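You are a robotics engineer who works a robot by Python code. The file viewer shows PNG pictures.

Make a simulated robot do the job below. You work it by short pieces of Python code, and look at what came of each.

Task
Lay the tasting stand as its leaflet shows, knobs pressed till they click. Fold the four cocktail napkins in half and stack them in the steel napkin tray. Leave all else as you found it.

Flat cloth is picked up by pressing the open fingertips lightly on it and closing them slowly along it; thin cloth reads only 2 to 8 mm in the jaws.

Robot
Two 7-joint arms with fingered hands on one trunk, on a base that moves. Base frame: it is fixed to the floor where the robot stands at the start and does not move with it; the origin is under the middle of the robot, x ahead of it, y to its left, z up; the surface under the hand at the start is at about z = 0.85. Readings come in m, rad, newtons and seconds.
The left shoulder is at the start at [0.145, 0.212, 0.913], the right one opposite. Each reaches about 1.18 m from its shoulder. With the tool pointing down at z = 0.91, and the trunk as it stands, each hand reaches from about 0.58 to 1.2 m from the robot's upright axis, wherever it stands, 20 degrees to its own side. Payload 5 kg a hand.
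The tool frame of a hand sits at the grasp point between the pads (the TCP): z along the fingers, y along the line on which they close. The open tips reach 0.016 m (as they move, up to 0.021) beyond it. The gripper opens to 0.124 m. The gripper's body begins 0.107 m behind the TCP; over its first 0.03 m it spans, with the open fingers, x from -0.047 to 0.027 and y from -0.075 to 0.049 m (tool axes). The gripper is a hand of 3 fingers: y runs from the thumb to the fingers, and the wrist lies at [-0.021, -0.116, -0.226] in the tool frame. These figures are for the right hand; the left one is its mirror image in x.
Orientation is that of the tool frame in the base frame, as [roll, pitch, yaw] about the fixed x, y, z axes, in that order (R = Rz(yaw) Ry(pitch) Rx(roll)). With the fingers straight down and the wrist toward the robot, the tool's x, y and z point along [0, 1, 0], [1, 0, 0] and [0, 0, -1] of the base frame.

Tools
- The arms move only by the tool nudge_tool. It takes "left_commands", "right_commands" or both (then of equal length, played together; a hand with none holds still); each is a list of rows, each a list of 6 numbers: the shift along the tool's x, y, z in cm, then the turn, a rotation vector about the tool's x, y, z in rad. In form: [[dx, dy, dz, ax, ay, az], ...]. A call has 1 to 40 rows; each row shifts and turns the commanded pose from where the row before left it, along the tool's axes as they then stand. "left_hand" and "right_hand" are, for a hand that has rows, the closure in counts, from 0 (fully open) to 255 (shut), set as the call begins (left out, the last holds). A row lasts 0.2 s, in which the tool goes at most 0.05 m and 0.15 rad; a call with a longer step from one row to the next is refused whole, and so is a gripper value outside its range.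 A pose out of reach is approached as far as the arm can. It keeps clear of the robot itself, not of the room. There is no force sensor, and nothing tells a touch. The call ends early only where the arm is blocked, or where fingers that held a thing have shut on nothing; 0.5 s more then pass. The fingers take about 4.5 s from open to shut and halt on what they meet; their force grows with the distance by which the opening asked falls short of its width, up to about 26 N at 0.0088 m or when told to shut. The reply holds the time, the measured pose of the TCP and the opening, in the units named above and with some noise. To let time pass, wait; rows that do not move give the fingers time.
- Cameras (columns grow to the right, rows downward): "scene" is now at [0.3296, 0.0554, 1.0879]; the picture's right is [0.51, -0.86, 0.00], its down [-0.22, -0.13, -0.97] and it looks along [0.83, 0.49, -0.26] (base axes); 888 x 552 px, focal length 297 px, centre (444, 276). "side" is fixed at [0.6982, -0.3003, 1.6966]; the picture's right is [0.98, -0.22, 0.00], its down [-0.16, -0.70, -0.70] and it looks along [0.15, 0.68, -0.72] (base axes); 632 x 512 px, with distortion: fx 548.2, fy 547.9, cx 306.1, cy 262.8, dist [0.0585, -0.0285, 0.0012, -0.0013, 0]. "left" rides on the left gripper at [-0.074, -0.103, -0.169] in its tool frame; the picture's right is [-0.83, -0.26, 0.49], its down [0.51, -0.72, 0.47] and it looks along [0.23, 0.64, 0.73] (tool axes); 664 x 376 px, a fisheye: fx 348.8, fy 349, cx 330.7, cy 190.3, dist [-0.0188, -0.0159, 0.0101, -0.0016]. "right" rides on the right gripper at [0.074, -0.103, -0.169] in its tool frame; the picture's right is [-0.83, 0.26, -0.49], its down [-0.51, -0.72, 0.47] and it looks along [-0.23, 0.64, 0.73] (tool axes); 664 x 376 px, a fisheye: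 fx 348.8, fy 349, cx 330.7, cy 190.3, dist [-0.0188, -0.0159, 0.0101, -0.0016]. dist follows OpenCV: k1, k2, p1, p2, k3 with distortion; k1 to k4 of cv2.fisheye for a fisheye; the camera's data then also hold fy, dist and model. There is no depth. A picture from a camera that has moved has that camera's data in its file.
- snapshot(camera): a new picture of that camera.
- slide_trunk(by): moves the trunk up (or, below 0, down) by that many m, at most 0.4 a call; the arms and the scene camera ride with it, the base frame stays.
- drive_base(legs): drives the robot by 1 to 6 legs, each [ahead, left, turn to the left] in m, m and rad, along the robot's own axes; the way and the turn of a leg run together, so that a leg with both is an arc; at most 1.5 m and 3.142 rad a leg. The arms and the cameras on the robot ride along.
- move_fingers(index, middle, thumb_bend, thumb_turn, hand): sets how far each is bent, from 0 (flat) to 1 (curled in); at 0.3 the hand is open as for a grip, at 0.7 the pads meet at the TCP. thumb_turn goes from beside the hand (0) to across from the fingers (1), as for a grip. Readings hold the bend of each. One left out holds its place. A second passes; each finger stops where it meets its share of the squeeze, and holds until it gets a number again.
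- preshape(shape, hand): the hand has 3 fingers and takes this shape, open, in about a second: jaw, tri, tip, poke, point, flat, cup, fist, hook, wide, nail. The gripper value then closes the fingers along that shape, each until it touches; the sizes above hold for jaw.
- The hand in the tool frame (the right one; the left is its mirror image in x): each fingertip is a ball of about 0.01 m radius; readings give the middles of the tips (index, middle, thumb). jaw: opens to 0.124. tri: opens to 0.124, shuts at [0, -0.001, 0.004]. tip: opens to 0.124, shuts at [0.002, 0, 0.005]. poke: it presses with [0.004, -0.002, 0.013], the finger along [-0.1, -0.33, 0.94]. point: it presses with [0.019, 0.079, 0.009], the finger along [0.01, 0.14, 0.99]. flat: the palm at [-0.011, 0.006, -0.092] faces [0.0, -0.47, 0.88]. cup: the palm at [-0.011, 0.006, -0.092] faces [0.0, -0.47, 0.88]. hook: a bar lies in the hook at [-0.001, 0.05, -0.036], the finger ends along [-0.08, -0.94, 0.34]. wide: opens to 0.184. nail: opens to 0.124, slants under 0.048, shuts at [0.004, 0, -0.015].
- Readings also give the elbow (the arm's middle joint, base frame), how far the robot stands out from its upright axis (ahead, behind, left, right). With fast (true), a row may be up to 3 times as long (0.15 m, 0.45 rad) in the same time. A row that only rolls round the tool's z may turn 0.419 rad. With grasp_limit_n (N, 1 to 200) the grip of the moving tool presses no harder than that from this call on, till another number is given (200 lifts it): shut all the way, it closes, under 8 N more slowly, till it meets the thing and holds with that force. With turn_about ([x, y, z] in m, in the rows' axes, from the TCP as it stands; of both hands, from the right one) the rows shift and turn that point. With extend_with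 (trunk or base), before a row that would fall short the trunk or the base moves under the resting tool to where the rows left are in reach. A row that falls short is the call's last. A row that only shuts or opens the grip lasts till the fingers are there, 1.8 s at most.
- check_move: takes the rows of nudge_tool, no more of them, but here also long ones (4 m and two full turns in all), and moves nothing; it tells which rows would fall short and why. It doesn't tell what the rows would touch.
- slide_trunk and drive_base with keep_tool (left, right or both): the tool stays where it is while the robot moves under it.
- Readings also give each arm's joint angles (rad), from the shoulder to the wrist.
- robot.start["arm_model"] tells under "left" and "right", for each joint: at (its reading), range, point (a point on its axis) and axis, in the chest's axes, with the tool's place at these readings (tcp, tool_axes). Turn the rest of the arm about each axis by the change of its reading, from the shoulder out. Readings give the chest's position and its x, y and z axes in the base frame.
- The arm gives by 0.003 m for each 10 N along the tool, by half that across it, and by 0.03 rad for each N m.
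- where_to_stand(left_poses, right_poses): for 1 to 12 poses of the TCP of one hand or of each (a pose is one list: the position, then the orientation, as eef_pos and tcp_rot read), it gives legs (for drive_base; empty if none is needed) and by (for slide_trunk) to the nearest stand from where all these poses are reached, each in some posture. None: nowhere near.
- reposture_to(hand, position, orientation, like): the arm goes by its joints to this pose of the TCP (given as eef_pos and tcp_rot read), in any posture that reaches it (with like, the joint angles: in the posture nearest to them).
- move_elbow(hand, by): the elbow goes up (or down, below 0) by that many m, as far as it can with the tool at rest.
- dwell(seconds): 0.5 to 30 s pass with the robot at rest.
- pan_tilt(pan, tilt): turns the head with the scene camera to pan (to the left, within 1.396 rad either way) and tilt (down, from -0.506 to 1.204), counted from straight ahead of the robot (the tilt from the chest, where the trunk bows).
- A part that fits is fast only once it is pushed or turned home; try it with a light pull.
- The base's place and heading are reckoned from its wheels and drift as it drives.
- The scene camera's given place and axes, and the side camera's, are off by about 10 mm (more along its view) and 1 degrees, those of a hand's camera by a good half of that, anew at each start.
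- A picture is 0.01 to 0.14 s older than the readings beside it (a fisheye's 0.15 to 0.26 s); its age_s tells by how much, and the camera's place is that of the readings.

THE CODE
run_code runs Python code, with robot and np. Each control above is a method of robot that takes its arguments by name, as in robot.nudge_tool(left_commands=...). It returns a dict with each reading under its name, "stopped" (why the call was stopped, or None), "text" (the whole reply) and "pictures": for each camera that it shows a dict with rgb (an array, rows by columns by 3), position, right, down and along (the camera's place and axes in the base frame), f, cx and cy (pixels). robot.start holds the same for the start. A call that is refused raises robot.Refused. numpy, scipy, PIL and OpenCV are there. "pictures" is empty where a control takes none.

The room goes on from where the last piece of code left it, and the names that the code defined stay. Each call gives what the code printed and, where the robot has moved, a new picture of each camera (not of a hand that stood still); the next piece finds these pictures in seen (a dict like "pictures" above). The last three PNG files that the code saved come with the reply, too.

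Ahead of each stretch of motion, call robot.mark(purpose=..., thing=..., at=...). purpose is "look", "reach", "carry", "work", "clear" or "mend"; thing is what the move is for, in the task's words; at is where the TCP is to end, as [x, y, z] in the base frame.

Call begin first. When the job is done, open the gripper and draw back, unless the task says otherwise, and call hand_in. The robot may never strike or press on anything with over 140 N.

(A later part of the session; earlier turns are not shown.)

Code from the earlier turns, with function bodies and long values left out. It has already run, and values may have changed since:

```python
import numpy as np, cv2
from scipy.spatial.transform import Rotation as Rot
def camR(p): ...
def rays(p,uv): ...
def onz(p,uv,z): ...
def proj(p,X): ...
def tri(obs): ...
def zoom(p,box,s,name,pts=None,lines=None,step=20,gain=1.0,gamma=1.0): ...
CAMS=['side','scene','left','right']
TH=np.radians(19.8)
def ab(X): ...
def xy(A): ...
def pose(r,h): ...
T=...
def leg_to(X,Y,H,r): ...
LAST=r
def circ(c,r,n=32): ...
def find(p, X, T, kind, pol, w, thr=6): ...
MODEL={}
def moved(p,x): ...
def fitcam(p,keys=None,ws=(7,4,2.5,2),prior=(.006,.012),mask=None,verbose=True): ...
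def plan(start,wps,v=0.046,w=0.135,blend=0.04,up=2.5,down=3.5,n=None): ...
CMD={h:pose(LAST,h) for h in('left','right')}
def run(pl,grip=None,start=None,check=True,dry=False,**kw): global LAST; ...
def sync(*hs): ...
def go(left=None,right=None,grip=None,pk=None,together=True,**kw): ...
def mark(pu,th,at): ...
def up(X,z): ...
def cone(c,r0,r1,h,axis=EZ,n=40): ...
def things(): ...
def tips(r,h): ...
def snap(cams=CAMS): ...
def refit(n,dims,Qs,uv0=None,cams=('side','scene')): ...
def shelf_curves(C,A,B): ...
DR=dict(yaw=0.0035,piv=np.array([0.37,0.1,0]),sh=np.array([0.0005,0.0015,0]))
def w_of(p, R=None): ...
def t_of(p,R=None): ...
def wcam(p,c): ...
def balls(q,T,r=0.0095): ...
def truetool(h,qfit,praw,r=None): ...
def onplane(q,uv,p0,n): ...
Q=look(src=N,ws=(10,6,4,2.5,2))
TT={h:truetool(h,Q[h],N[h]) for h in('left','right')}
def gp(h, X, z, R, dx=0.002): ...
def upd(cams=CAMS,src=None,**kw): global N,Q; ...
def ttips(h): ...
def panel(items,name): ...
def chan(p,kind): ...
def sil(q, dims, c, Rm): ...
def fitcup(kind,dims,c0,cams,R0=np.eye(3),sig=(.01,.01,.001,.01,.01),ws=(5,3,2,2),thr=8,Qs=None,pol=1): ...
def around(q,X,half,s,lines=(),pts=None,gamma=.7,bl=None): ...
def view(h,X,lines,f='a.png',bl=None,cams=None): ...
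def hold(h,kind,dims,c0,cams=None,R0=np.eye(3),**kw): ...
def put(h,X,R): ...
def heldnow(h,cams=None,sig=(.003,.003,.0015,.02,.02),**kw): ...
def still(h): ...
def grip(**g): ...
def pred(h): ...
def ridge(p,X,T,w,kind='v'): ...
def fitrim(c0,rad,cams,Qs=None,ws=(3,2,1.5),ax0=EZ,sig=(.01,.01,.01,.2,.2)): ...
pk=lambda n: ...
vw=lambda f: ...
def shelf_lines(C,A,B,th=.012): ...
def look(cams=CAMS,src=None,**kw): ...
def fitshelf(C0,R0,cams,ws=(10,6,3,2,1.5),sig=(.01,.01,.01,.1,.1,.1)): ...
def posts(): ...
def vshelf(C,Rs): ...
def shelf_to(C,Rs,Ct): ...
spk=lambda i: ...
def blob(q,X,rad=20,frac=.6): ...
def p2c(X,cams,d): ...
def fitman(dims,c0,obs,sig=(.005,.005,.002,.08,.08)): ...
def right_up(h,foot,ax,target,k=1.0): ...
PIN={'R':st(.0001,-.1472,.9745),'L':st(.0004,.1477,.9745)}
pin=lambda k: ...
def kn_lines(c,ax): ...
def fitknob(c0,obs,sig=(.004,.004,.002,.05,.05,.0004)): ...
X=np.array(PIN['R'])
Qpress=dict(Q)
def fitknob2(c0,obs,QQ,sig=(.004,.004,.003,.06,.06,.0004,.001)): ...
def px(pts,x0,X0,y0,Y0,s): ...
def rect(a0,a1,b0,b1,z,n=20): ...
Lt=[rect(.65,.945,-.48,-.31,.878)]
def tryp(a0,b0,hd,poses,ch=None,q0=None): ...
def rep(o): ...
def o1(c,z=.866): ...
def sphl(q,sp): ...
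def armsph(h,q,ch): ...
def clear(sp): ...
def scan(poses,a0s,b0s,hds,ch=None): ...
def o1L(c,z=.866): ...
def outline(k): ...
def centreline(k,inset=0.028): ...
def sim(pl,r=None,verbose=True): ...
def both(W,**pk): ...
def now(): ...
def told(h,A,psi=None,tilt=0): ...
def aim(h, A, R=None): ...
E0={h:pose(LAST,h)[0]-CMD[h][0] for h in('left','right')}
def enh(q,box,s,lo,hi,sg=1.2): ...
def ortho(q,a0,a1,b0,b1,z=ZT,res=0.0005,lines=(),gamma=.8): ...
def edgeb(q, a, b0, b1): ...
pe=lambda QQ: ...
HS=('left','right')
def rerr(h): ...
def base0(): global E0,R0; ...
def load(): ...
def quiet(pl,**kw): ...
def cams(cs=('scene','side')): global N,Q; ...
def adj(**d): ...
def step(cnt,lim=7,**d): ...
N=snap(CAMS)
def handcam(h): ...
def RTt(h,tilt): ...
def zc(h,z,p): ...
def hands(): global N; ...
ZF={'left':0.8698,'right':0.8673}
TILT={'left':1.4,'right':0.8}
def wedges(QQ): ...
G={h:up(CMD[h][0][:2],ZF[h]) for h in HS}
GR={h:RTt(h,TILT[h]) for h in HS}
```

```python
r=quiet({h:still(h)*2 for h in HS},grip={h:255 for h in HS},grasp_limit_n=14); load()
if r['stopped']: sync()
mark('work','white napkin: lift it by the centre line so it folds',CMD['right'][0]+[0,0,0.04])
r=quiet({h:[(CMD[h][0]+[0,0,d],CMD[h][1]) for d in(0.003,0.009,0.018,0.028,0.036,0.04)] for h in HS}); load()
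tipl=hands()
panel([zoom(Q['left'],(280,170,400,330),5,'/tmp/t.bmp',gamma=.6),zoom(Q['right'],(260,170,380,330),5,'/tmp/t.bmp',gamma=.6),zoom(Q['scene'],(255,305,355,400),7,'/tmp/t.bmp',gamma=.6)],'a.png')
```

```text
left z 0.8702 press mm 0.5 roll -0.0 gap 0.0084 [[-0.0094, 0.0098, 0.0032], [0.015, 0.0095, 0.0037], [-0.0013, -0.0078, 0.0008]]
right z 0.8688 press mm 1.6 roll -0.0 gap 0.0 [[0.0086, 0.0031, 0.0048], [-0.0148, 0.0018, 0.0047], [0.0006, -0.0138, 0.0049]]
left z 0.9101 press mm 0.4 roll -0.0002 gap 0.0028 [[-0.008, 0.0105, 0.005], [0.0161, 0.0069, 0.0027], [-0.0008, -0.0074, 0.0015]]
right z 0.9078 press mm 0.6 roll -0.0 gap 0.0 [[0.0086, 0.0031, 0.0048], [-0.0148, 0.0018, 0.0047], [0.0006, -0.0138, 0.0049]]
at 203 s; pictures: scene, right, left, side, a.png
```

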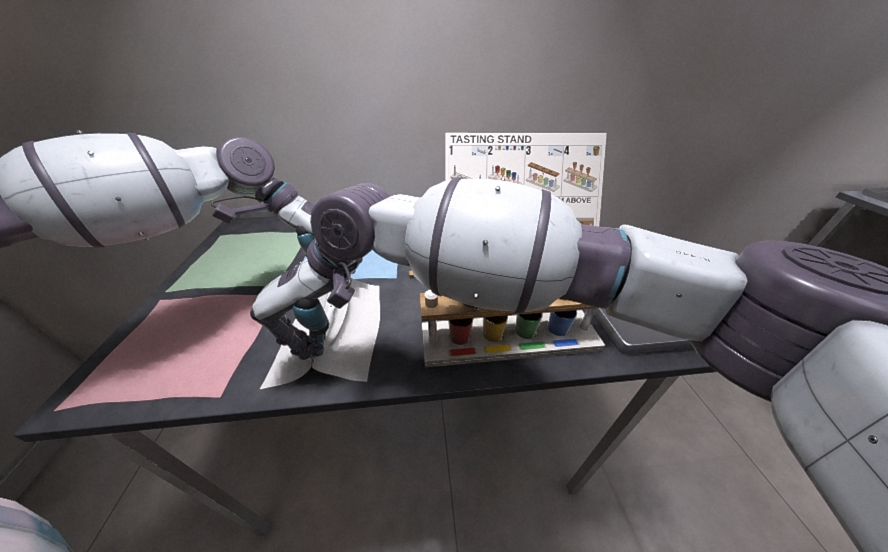

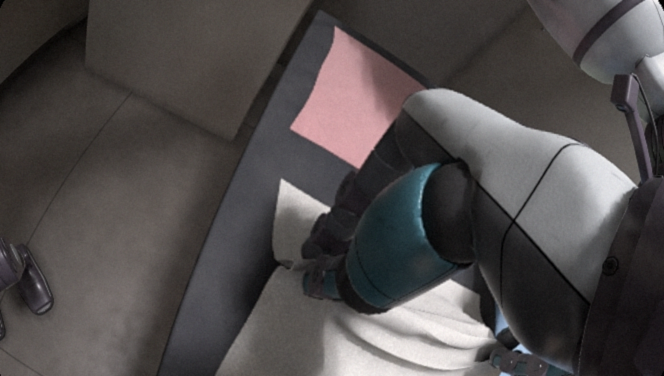

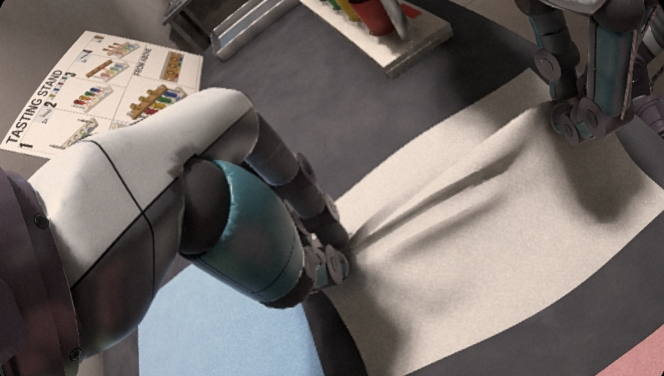

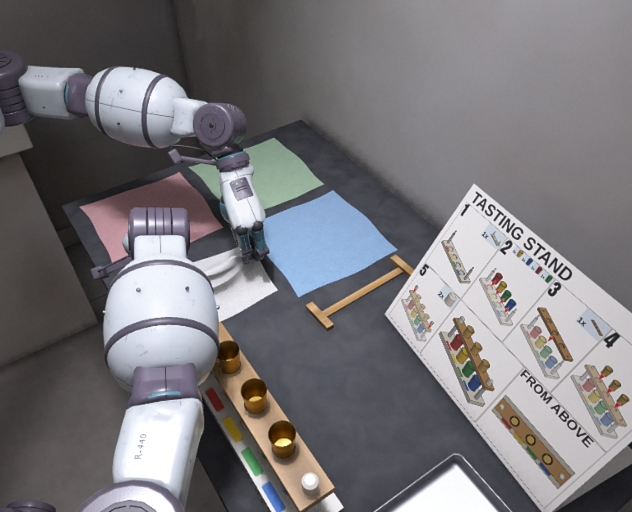

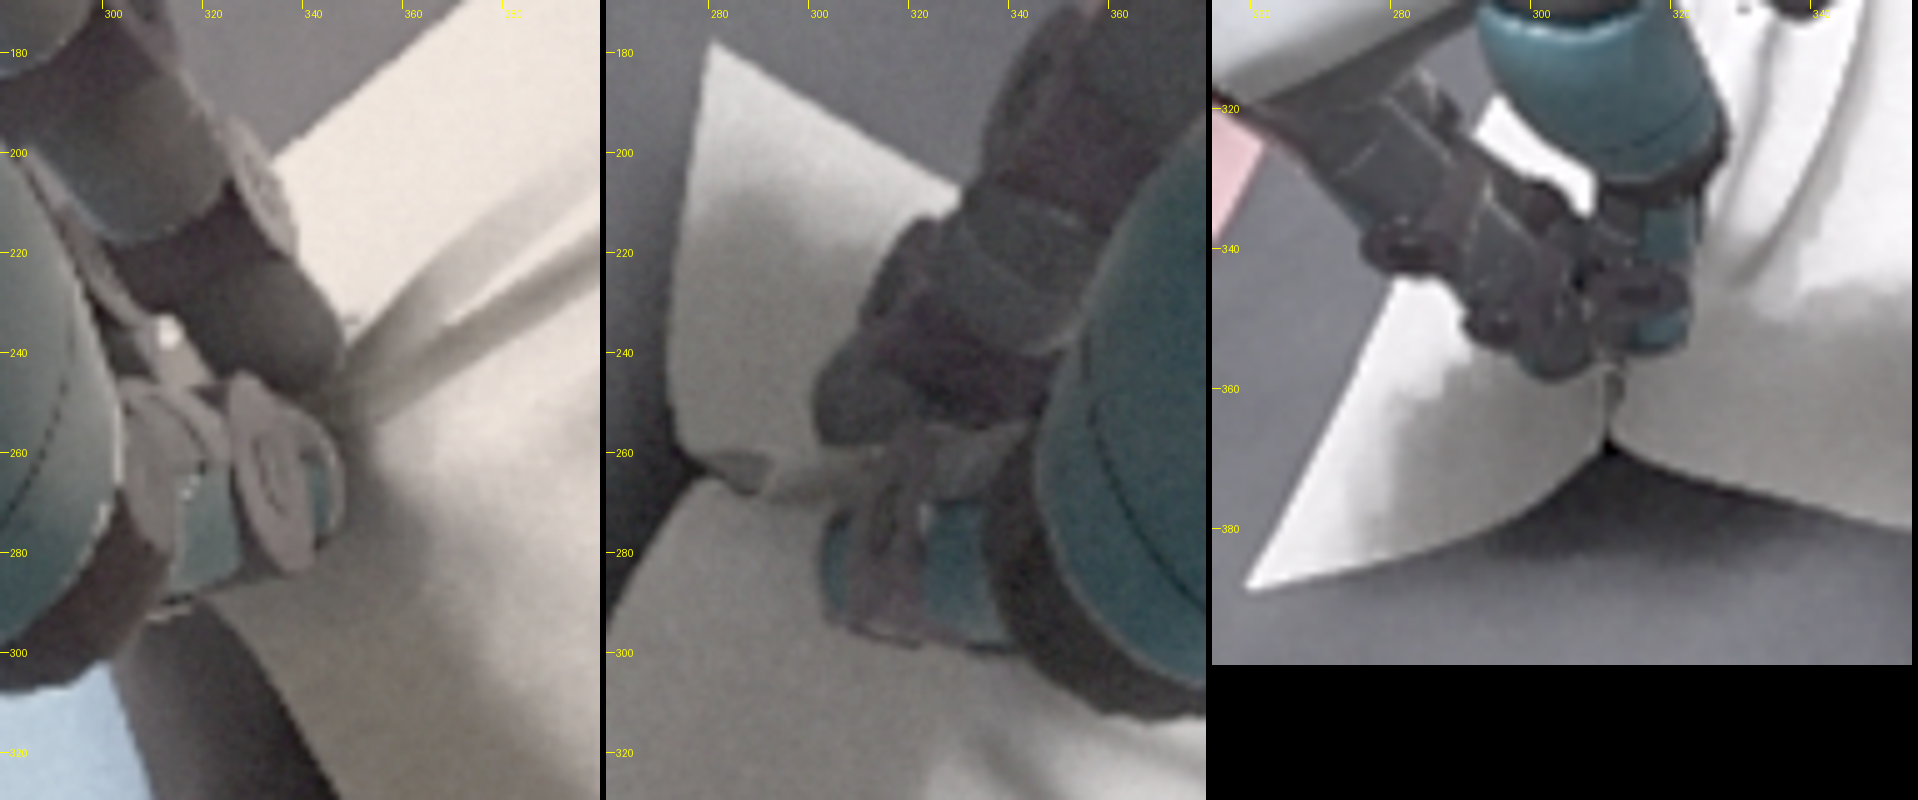

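```python
print('other table foot',ab(onz(Qpress['scene'],np.array([(735,335)]),0)),'top',ab(onz(Qpress['scene'],np.array([(838,194)]),0.8)))
def pairframe():
    c=(CMD['left'][0]+CMD['right'][0])/2; d=CMD['left'][0]-CMD['right'][0]
    return c,Rot.from_euler('z',np.arctan2(d[1],d[0])).as_matrix()
def RF(yaw=0,roll=0): return Rot.from_euler('z',TH-DR['yaw']+np.radians(yaw)).as_matrix()@Rot.from_euler('x',np.radians(roll)).as_matrix()
def pair(wps,F0=None,**pk):
    c,F=F0 or pairframe(); rel={h:(F.T@(CMD[h][0]-c),F.T@CMD[h][1]) for h in HS}
    P=plan((c,F),wps,**pk)
    return {h:[(p+R@rel[h][0],R@rel[h][1]) for p,R in P] for h in HS}
c,F=pairframe(); print(ab(c),np.degrees(np.arctan2(F[1,0],F[0,0])-TH),np.linalg.norm(CMD['left'][0]-CMD['right'][0]))
pl=pair([(up(c[:2],1.02),F,0.05),(xy(np.array([0.775,0.16,1.165])),RF())],v=0.03)
sim(pl); run(pl,dry=True)
```

```text
other table foot [[ 1.2922 -1.6991  0.    ]] top [[ 1.3778 -1.7146  0.8   ]]
[0.7669 0.2322 0.9089] -7.345472330897465 0.19244726550408553
13 {'room': (np.float64(0.066), 'right', 'brass7', 0), 'self': (np.float64(0.101), 14, 13, 12), 'lim': (np.float64(0.3), 'right', 2, 2)} {'left': array([0.62, 0.61, 1.26]), 'right': array([ 0.47, -0.31,  1.26])}
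CHECK 13 every row is in reach
left fingertips at the last pose, as now bent (base frame): [[0.762, 0.433, 1.161], [0.783, 0.445, 1.163], [0.762, 0.453, 1.164]]
right fingertips at the last pose, as now bent (base frame): [[0.576, 0.381, 1.159], [0.598, 0.389, 1.159], [0.59, 0.368, 1.158]]
at 203 s; pictures: scene, side
```

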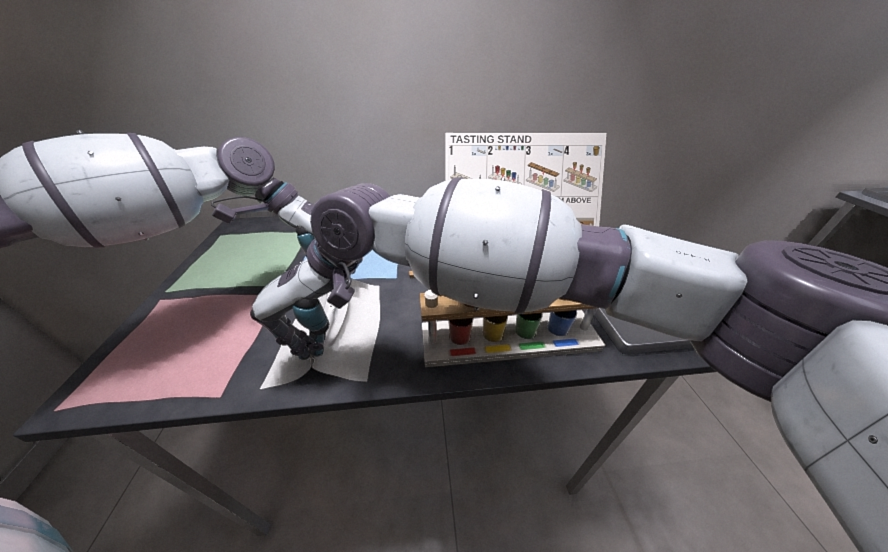

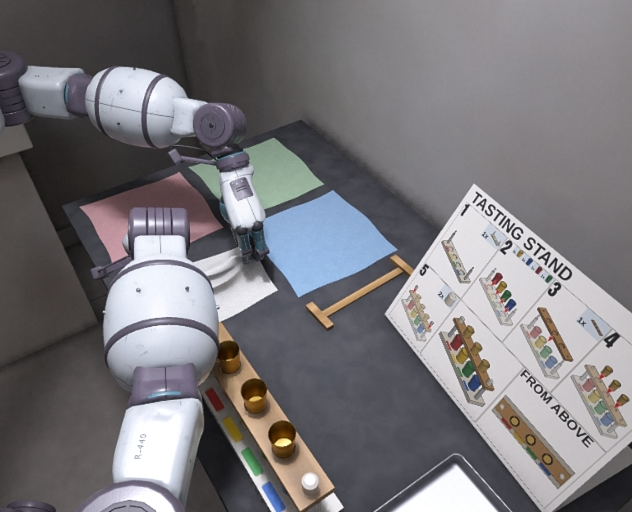

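```python
pl=pair([(up(c[:2],1.02),F,0.05),(xy(np.array([0.775,0.16,1.165])),RF(-2))],v=0.03)
mark('carry','white napkin',pl['right'][-1][0])
r=run(pl); load()
tipl=hands()
```

```text
left n 13 t 205.6 at [0.871  0.1567 1.1666] err mm [-0.2  0.4  0.2] rot [ 0.002 -0.005  0.002] gap 0.0028 elbow [0.62 0.61 1.26] q [-0.028, 1.775, 0.918, 1.775, 2.18, -1.288, -0.602]
right n 13 t 205.6 at [0.6789 0.1639 1.1637] err mm [0.  0.2 0.1] rot [-0.001  0.003 -0.004] gap 0.0 elbow [ 0.45 -0.31  1.3 ] q [2.398, 0.012, -1.388, 1.604, 2.189, -1.173, -0.553]
left z 1.1666 press mm 0.7 roll 0.003 gap 0.0028 [[-0.008, 0.0105, 0.005], [0.0161, 0.0069, 0.0027], [-0.0008, -0.0074, 0.0015]]
right z 1.1637 press mm 0.4 roll 0.0 gap 0.0 [[0.0086, 0.0031, 0.0048], [-0.0148, 0.0018, 0.0047], [0.0006, -0.0138, 0.0049]]
at 206 s; pictures: scene, right, left, side
```

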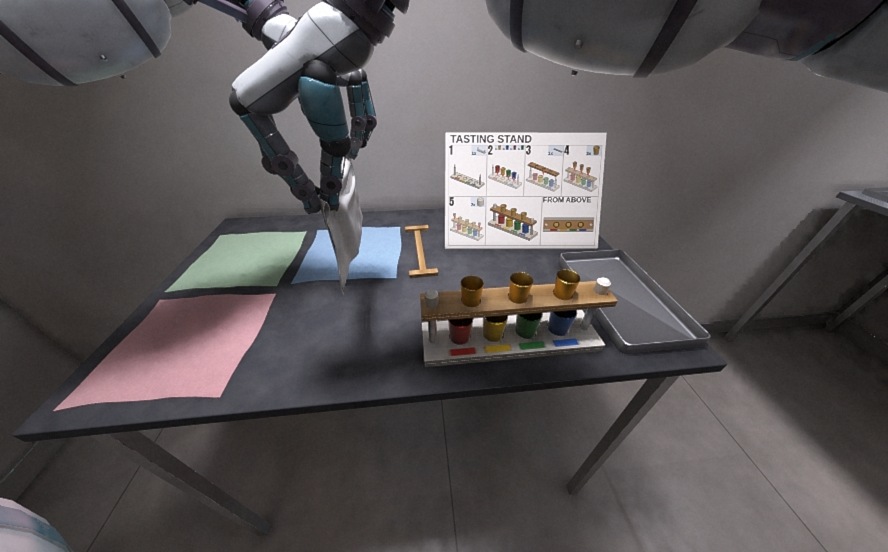

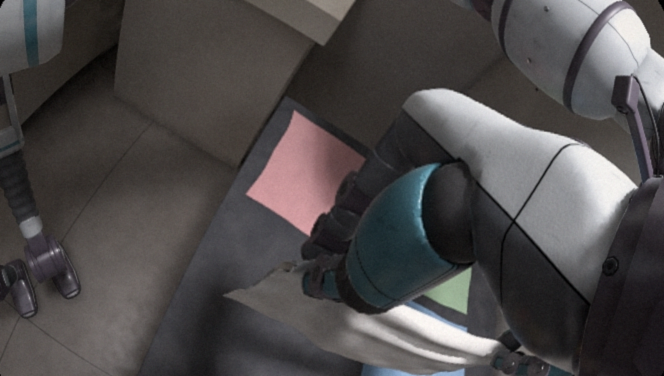

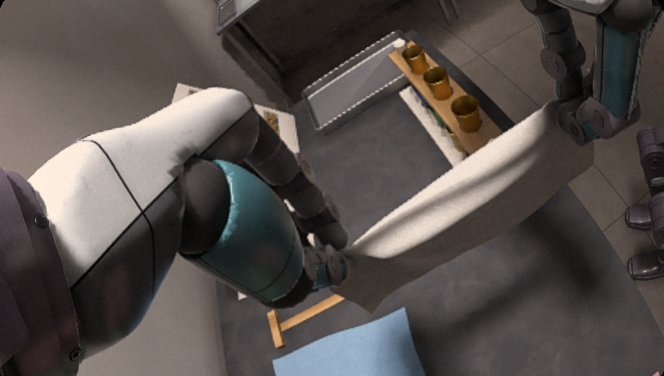

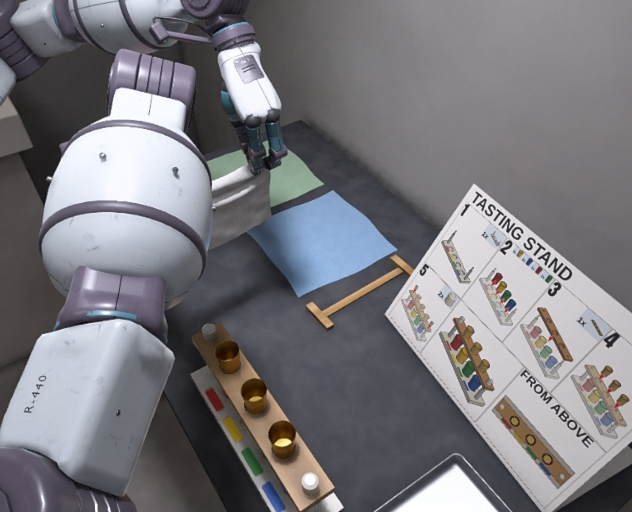

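```python
upd(('scene','side'),ws=(5,3,2))
panel([zoom(Q['scene'],(300,140,400,310),5,'/tmp/t.bmp',gamma=.6),zoom(Q['side'],(150,150,300,320),5,'/tmp/t.bmp',gamma=.8),zoom(wcam(N['right'],'right') if 'right' in N else Q['right'],(210,240,330,376),5,'/tmp/t.bmp',gamma=.6)],'a.png')
panel([zoom(Q['scene'],(435,122,615,260),6,'/tmp/t.bmp',step=10),zoom(Q['side'],(375,175,632,512),2.6,'/tmp/t.bmp')],'b.png')
X,T,kind,pol,thr=MODEL['base']; print(X[:2],T[:2],kind,pol,thr,[(k,v[2:]) for k,v in MODEL.items()])
```

```text
scene fit n 490 inl 487 med 0.16 x [ 0.0022  0.0003  0.0002  0.0028 -0.0003  0.001 ]
Traceback (most recent call last):
  File "code120", line 2, in <module>
    panel([zoom(Q['scene'],(300,140,400,310),5,'/tmp/t.bmp',gamma=.6),zoom(Q['side'],(150,150,300,320),5,'/tmp/t.bmp',gamma=.8),zoom(wcam(N['right'],'right') if 'right' in N else Q['right'],(210,240,330,376),5,'/tmp/t.bmp',gamma=.6)],'a.png')
                                                                                                                                                                                   ~^^^^^^^^^
KeyError: 'right'
at 208 s; pictures: none, as the robot has not moved
```

```python
tipl=hands()
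panel([zoom(Q['scene'],(300,140,400,310),5,'/tmp/t.bmp',gamma=.6),zoom(Q['side'],(150,150,300,320),5,'/tmp/t.bmp',gamma=.8),zoom(Q['right'],(210,240,330,376),5,'/tmp/t.bmp',gamma=.6)],'a.png')
panel([zoom(Q['scene'],(435,122,615,260),6,'/tmp/t.bmp',step=10),zoom(Q['side'],(375,175,632,512),2.6,'/tmp/t.bmp')],'b.png')
X,T,kind,pol,thr=MODEL['base']; print(X[:2],T[:2],kind,pol,thr,[(k,v[2:]) for k,v in MODEL.items()])
for h in HS: print(ab(TT[h][0]))
```

```text
[[ 0.7229 -0.0383  0.8678]
 [ 0.7284 -0.0362  0.8678]] [[0.9354 0.3537 0.    ]
 [0.9354 0.3537 0.    ]] v 1 20 [('base', ('v', 1, 20)), ('l1', ('s', 1, 15)), ('l2', ('s', 1, 15)), ('l3', ('s', 1, 15)), ('l4', ('s', 1, 15)), ('nblue', ('v', 1, 15)), ('ngreen', ('v', 1, 15)), ('npink', ('v', 1, 15)), ('shelf', ('v', 0, 10))]
[0.8749 0.163  1.1645]
[0.6813 0.1631 1.1615]
at 209 s; pictures: a.png, b.png
```

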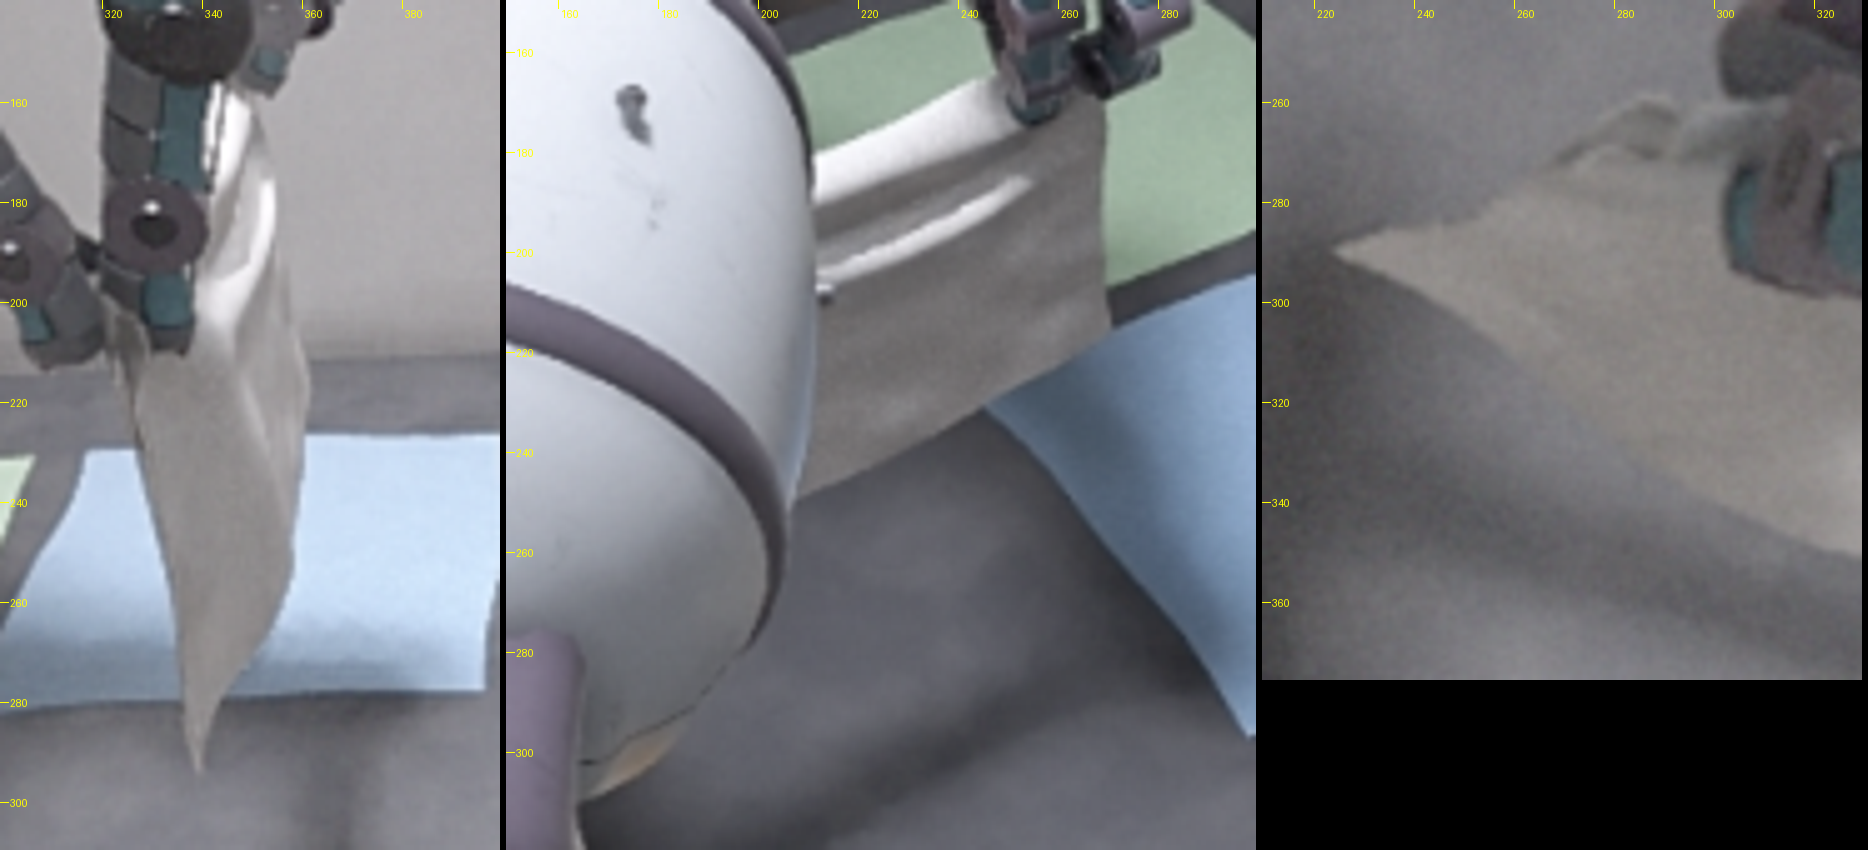

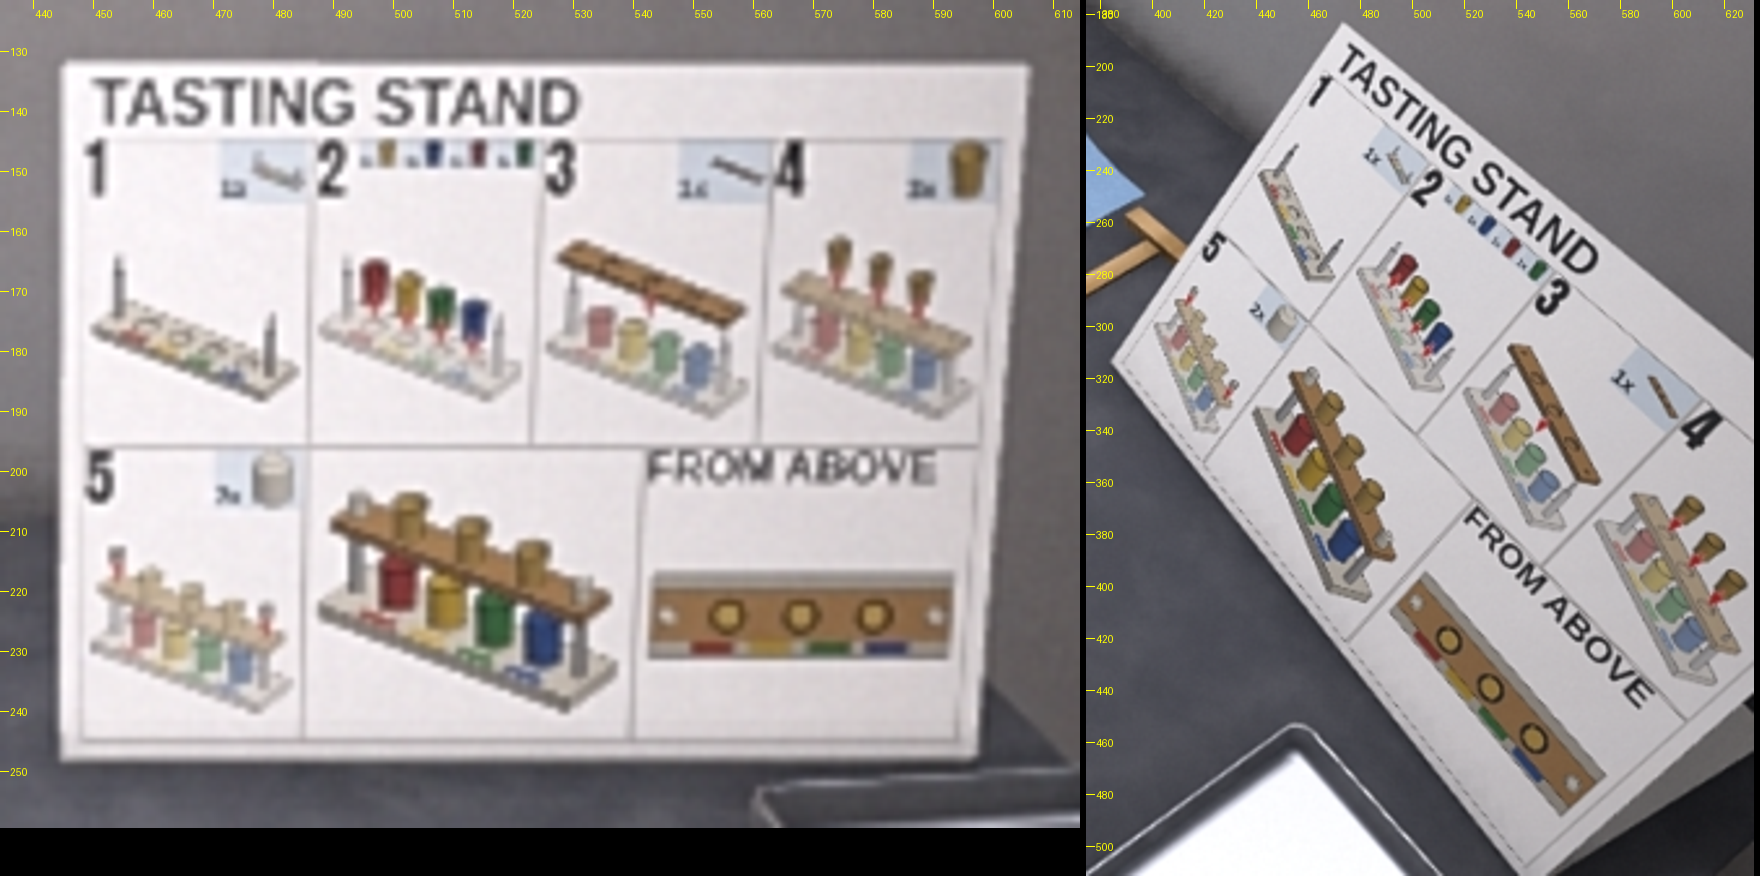

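```python
X,e=tri([(Q['scene'],np.array([339.3,294.])),(Q['right'],np.array([224,290.]))]); print('near corner',ab(X),e)
def onb(q,uv,b):
    r=rays(q,np.array(uv,float)); o=ab(np.array(q['position'])); d=ab(r); t=(b-o[1])/d[:,1]; return o+d*t[:,None]
print('lower edge by side cam',onb(Q['side'],[(270.6,215),(245,231),(208,249)],.16))
TL,e1=tri([(Q['scene'],np.array([444.6,131.7])),(Q['side'],np.array([473.5,183.]))]); BL,e2=tri([(Q['scene'],np.array([444.5,248.2])),(Q['side'],np.array([384.5,314.]))]); BR=onz(Q['scene'],np.array([(597.3,248.2)]),BL[2])[0]; TR=TL+BR-BL
print(ab(TL),ab(BL),ab(BR),ab(TR),e1,e2,proj(Q['scene'],TR),proj(Q['side'],BR))
def poly(P,step=.012):
    X=[];T=[]
    for a,b in zip(P,P[1:]+P[:1]):
        n=int(np.linalg.norm(b-a)/step); t=np.linspace(.04,.96,n)[:,None]; X.append(a+(b-a)*t); T.append(np.tile((b-a)/np.linalg.norm(b-a),(n,1)))
    return np.vstack(X),np.vstack(T)
TR=onz(Q['scene'],np.array([(606,132.2)]),TL[2])[0]
MODEL['leaf']=(*poly([BL,BR,TR,TL]),'v',1,20)
for c in('scene','side'):
    u,n,ok=find(Q[c],*MODEL['leaf'][:4],3,20); print(c,ok.sum(),len(ok),np.abs(((u-proj(Q[c],MODEL['leaf'][0]))*n).sum(1)[ok]).mean())
for k in('nblue','npink','ngreen'):
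    u,n,ok=find(Q['scene'],*MODEL[k][:4],4,15); print(k,ok.sum(),np.percentile(np.abs(((u-proj(Q['scene'],MODEL[k][0]))*n).sum(1)[ok]),[50,90]).round(2))
XS=Q['scene']['_x'].copy(); print(XS)
```

```text
near corner [0.6454 0.1531 1.0442] [array([0.3, 0. ]), array([ 0.1, -0.3])]
lower edge by side cam [[0.8967 0.16   1.0389]
 [0.8431 0.16   1.0269]
 [0.7697 0.16   1.0215]]
[ 1.1839 -0.0352  1.1132] [ 1.0349 -0.0216  0.8491] [ 0.9968 -0.4447  0.8491] [ 1.1457 -0.4583  1.1132] [array([0., 0.]), array([-0., -0.])] [array([0., 0.]), array([ 0., -0.])] [[606.9917 131.9406]] [[547.1809 518.3153]]
scene 120 120 0.14227597913791526
side 97 120 0.5252757882579833
nblue 72 [0.15 0.42]
npink 82 [0.11 0.28]
ngreen 74 [0.11 0.55]
[ 0.0022  0.0003  0.0002  0.0027 -0.0003  0.001 ]
at 209 s; pictures: none, as the robot has not moved
```

```python
def reloc(ws=(14,9,6,4,2.5,2),save=None):
    global N
    N=snap(('scene','side')); Q['side']=wcam(N['side'],'side')
    q0=moved(wcam(N['scene'],'scene'),XS); q=fitcam(q0,ws=ws,prior=(.02,.03))
    rv=Rot.from_matrix(camR(q)@camR(q0).T).as_rotvec()
    # planar correction that agrees best at the working distance
    Xw=q0['position']+0.7*np.array(q0['along']); Xf=q['position']+0.7*np.array(q['along'])
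    Xt=t_of(Xw); DR['yaw']+=rv[2]; d=Xf-w_of(Xt); DR['sh']=DR['sh']+np.array([d[0],d[1],0])
    print('tilt',np.round(rv[:2],4),'dz',round(d[2],4),'DR yaw',round(DR['yaw'],4),'base',np.round(stance(),3))
    Q['scene']=q
    if save: zoom(q,(0,100,888,480),2,save,lines=[proj(q,v[0]) for v in MODEL.values()]+[proj(q,Lt[0])],step=50)
def stance():
    x,y,hd=LAST['robot x, y, heading']; A=ab(w_of(np.array([x,y,0.]))); return np.array([A[0],A[1],np.degrees(hd+DR['yaw']-TH)])
def drive(*S):
    global LAST
    legs=[]; r={'robot x, y, heading':LAST['robot x, y, heading']}
    for a0,b0,hd in S:
        p=t_of(xy(np.array([a0,b0,0.]))); H=np.radians(hd)+TH-DR['yaw']; legs.append(leg_to(p[0],p[1],H,r)); r={'robot x, y, heading':[p[0],p[1],H]}
    LAST=robot.drive_base(legs=legs); print('legs',np.round(legs,3),'t',LAST['t'],'stopped',LAST['stopped'],'gaps',[LAST[h+'_finger_gap'] for h in HS]); sync()
print(stance())
mark('carry','white napkin',t_of(xy(np.array([0.70,-0.32,1.163]))))
drive((0.128,-0.335,stance()[2]))
reloc(save='a.png')
for h in HS: print(h,ab(w_of(pose(LAST,h)[0])))
```

```text
[  0.1069   0.1437 -33.4077]
legs [[ 0.281 -0.388 -0.   ]] t 212.8 stopped None gaps [0.0028, 0.0]
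fit n 520 inl 518 med 0.19 x [ 0.0008 -0.0077  0.0008  0.0013  0.001   0.0064]
tilt [0.0013 0.001 ] dz 0.0004 DR yaw 0.0099 base [  0.123  -0.332 -34.128]
left [ 0.8907 -0.3274  1.1657]
right [ 0.6984 -0.319   1.1631]
at 213 s; pictures: scene, right, left, side, a.png
```

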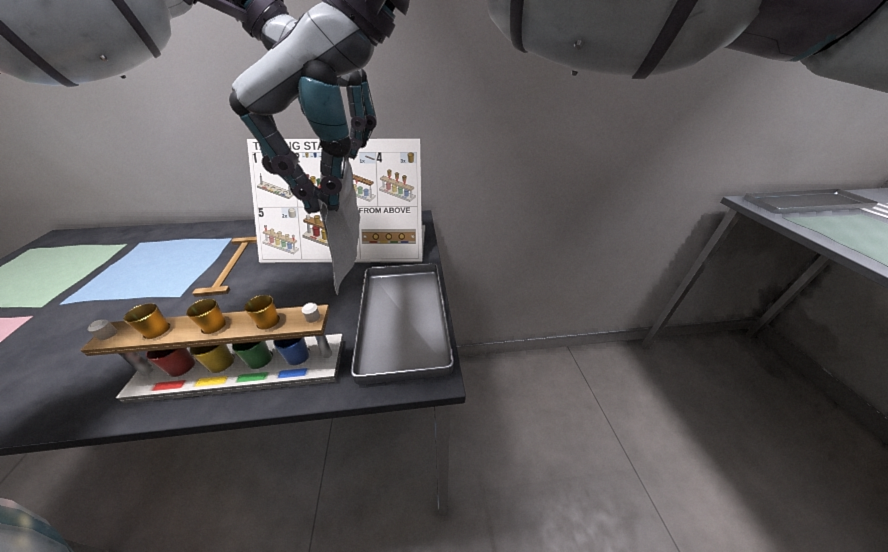

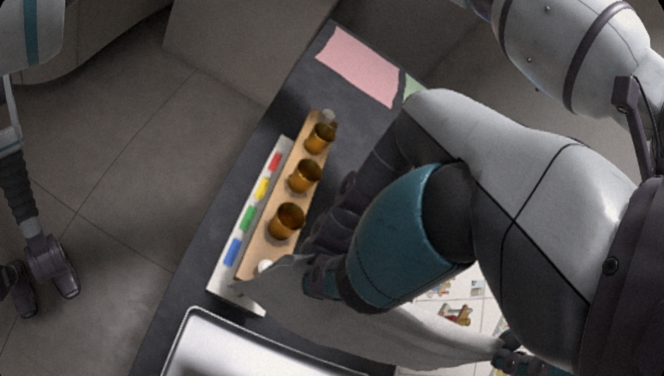

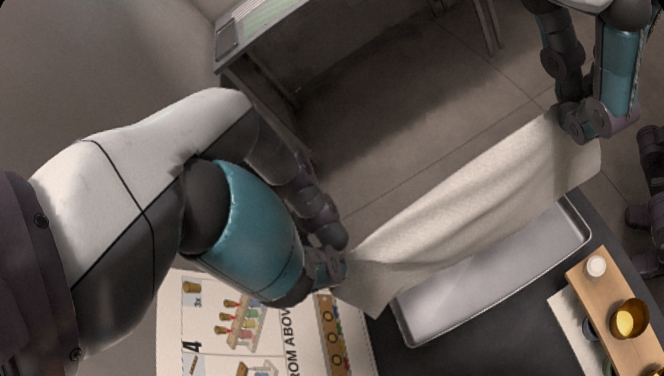

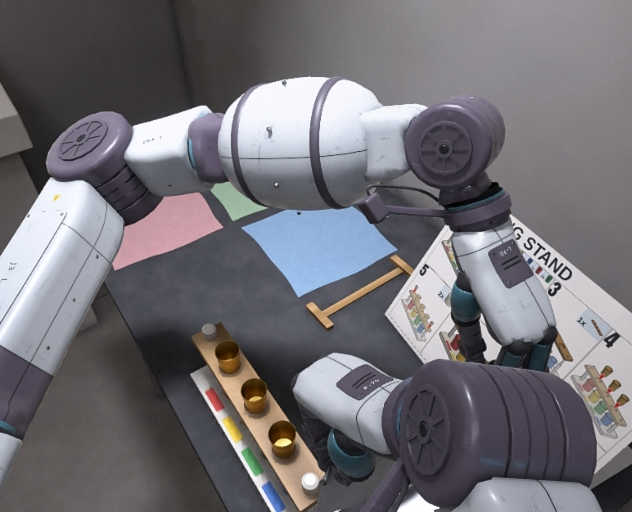

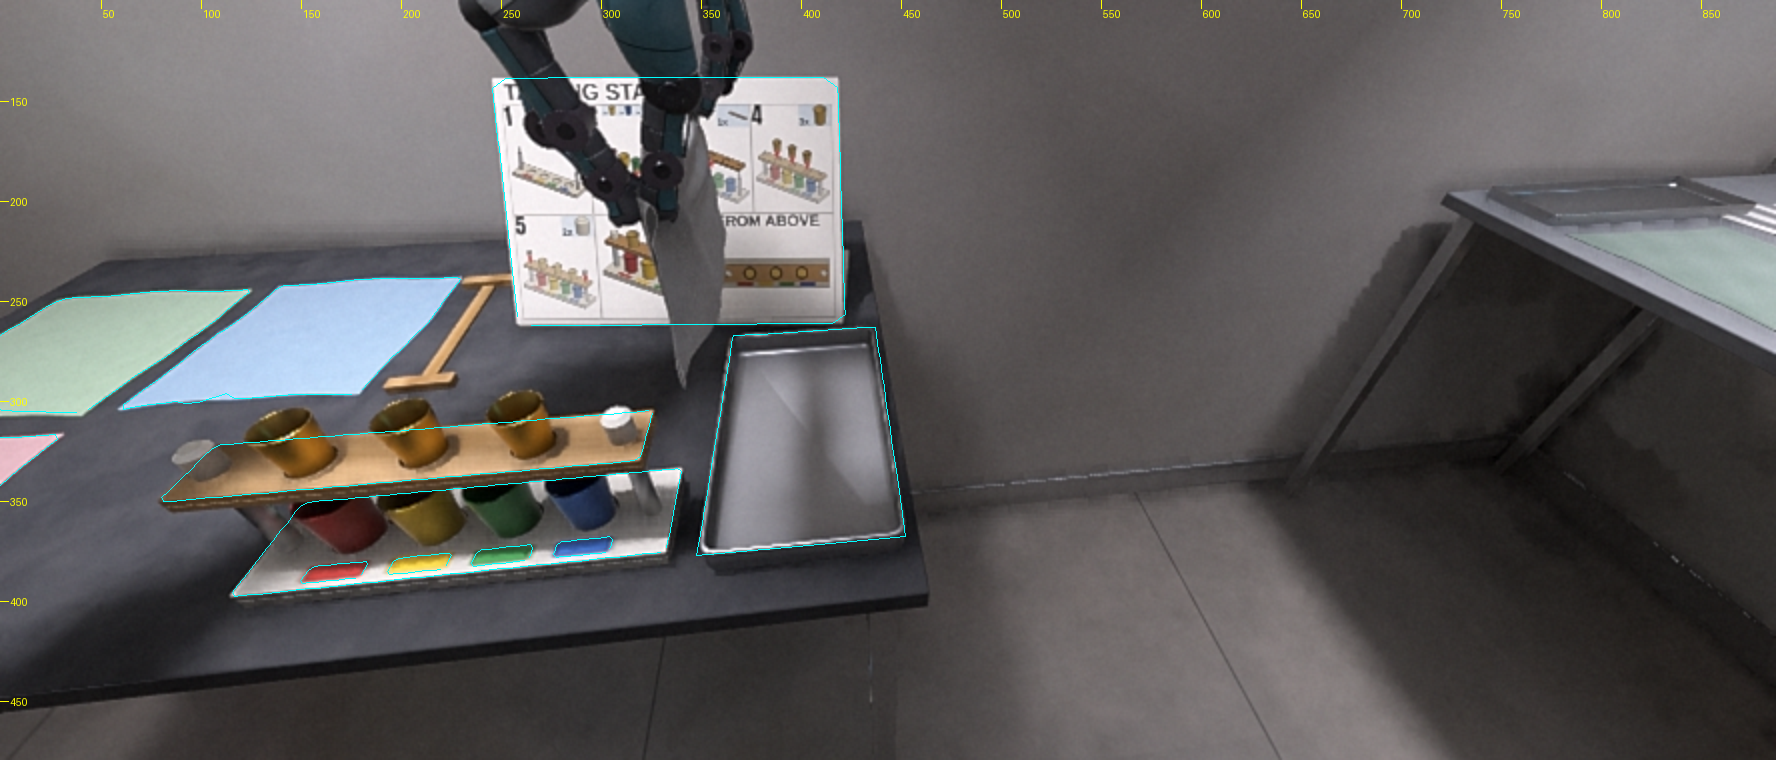

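```python
RES={'left':xy(np.array([.0034,.0038,-.002])),'right':xy(np.array([.0019,-.003,-.002]))}
def truepair():
    P={h:w_of(CMD[h][0])+RES[h] for h in HS}; d=ab(P['left']-P['right']); return ab((P['left']+P['right'])/2),np.degrees(np.arctan2(d[1],d[0]))
def pairto(wps,**pk):
    # waypoints ((a,b,z) of the true pair centre, true yaw, blend)
    c,F=pairframe(); A,y=truepair(); Rz=Rot.from_euler('z',-DR['yaw']).as_matrix()
    return pair([(c+Rz@xy(np.array(w[0])-A),Rot.from_euler('z',np.radians(w[1]-y)).as_matrix()@F,*w[2:]) for w in wps],**pk)
print(truepair())
pl=pairto([((0.805,-0.334,1.10),0,0.03),((0.805,-0.334,0.997),0)],v=0.025,down=4)
sim(pl)
mark('carry','white napkin',pl['right'][-1][0])
r=run(pl)
def handfit():
    import io,contextlib
    global N
    N=snap(CAMS)
    with contextlib.redirect_stdout(io.StringIO()): Q.update(look(CAMS,src=N,ws=(8,5,3,2)))
    for h in HS:
        TT[h]=truetool(h,Q[h],N[h]); print(h,'true',ab(TT[h][0]),'n',len(Q[h]['_pts']),'res mm',np.round(ab(TT[h][0]-w_of(pose(LAST,h)[0]))*1e3,1))
handfit()
```

```text
(array([ 0.7972, -0.3228,  1.1624]), np.float64(-0.4721034292576601))
10 {'room': (np.float64(0.063), 'right', 'brass16', 9), 'self': (np.float64(0.099), 14, 13, 0), 'lim': (np.float64(0.42), 'right', 2, 0)} {'left': array([0.65, 0.13, 1.22]), 'right': array([ 0.47, -0.81,  1.22])}
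left n 10 t 215.5 at [ 0.8991 -0.3352  0.9997] err mm [-0.1  2.3 -0.6] rot [-0.004  0.002 -0.   ] gap 0.0028 elbow [0.65 0.14 1.22] q [-0.192, 1.716, 0.775, 1.861, 2.087, -1.018, -0.7]
right n 10 t 215.5 at [ 0.7069 -0.3267  0.998 ] err mm [0.  2.1 0.3] rot [-0.003  0.    -0.   ] gap 0.0 elbow [ 0.47 -0.81  1.22] q [2.218, 0.042, -1.555, 1.689, 2.028, -1.021, -0.616]
left true [ 0.9056 -0.3262  1.0055] n 37 res mm [7.1 9.3 5.8]
right true [ 0.7104 -0.3306  0.9955] n 355 res mm [ 4.2 -1.7 -2.5]
at 216 s; pictures: scene, right, left, side
```

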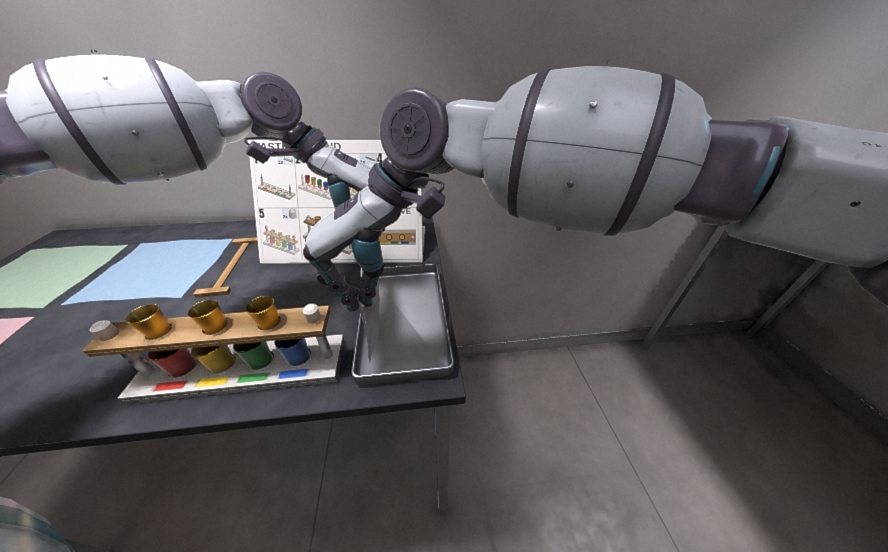

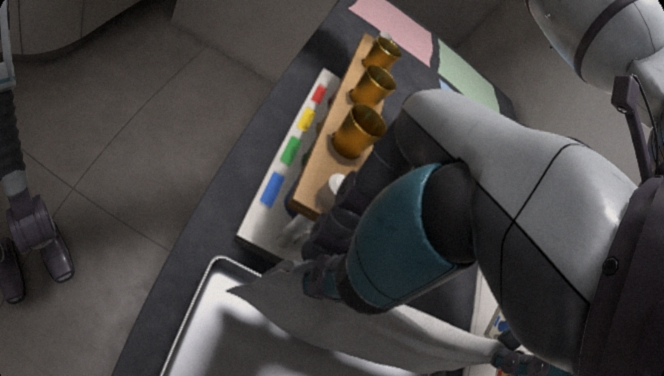

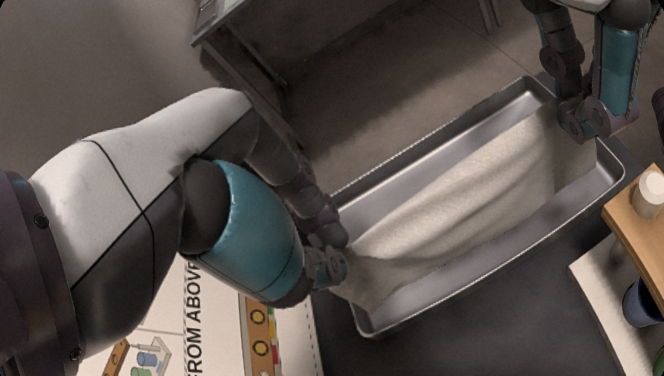

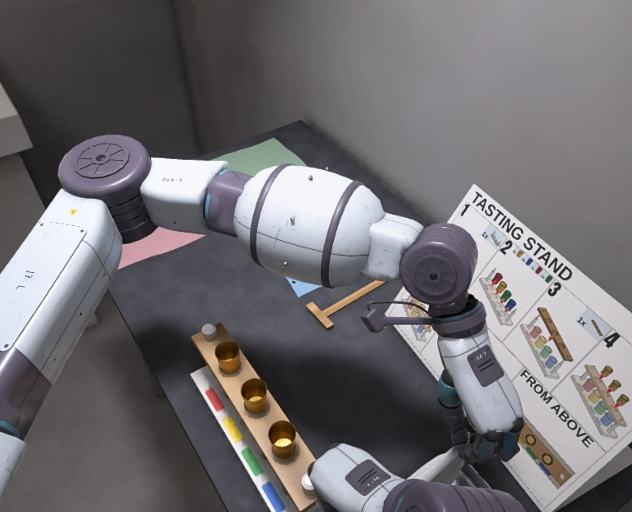

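```python
Qk=dict(Q)
pl=pairto([((0.803,-0.362,0.978),0,0.02),((0.803,-0.410,0.932),0,0.02),((0.803,-0.440,0.892),0)],v=0.016,down=3)
sim(pl)
mark('carry','white napkin',pl['right'][-1][0])
r=run(pl); handfit()
Xc=up(PIN['R'][:2],0.97)
panel([around(Qk['left'],Xc,32,12,[]),zoom(Q['scene'],(340,250,470,390),6,'/tmp/t.bmp',gamma=.7)],'a.png')
```

```text
13 {'room': (np.float64(0.046), 'right', 'knobs16', 4), 'self': (np.float64(0.099), 14, 13, 0), 'lim': (np.float64(0.45), 'right', 2, 0)} {'left': array([0.72, 0.04, 1.26]), 'right': array([ 0.42, -0.88,  1.15])}
left n 13 t 219.0 at [ 0.8957 -0.4412  0.8958] err mm [-0.4  2.3  0.5] rot [-0.002 -0.002  0.001] gap 0.0028 elbow [0.71 0.05 1.25] q [-0.459, 1.951, 0.766, 1.84, 2.105, -0.667, -0.67]
right n 13 t 219.0 at [ 0.7033 -0.4325  0.8934] err mm [-0.6  2.2  0.7] rot [-0.003 -0.002 -0.   ] gap 0.0 elbow [ 0.42 -0.88  1.15] q [2.089, 0.215, -1.637, 1.726, 1.977, -1.007, -0.799]
left true [ 0.9004 -0.4369  0.8968] n 10 res mm [4.3 4.7 1. ]
right true [ 0.7062 -0.4365  0.8906] n 347 res mm [ 2.6 -1.8 -2.8]
at 219 s; pictures: scene, right, left, side, a.png
```

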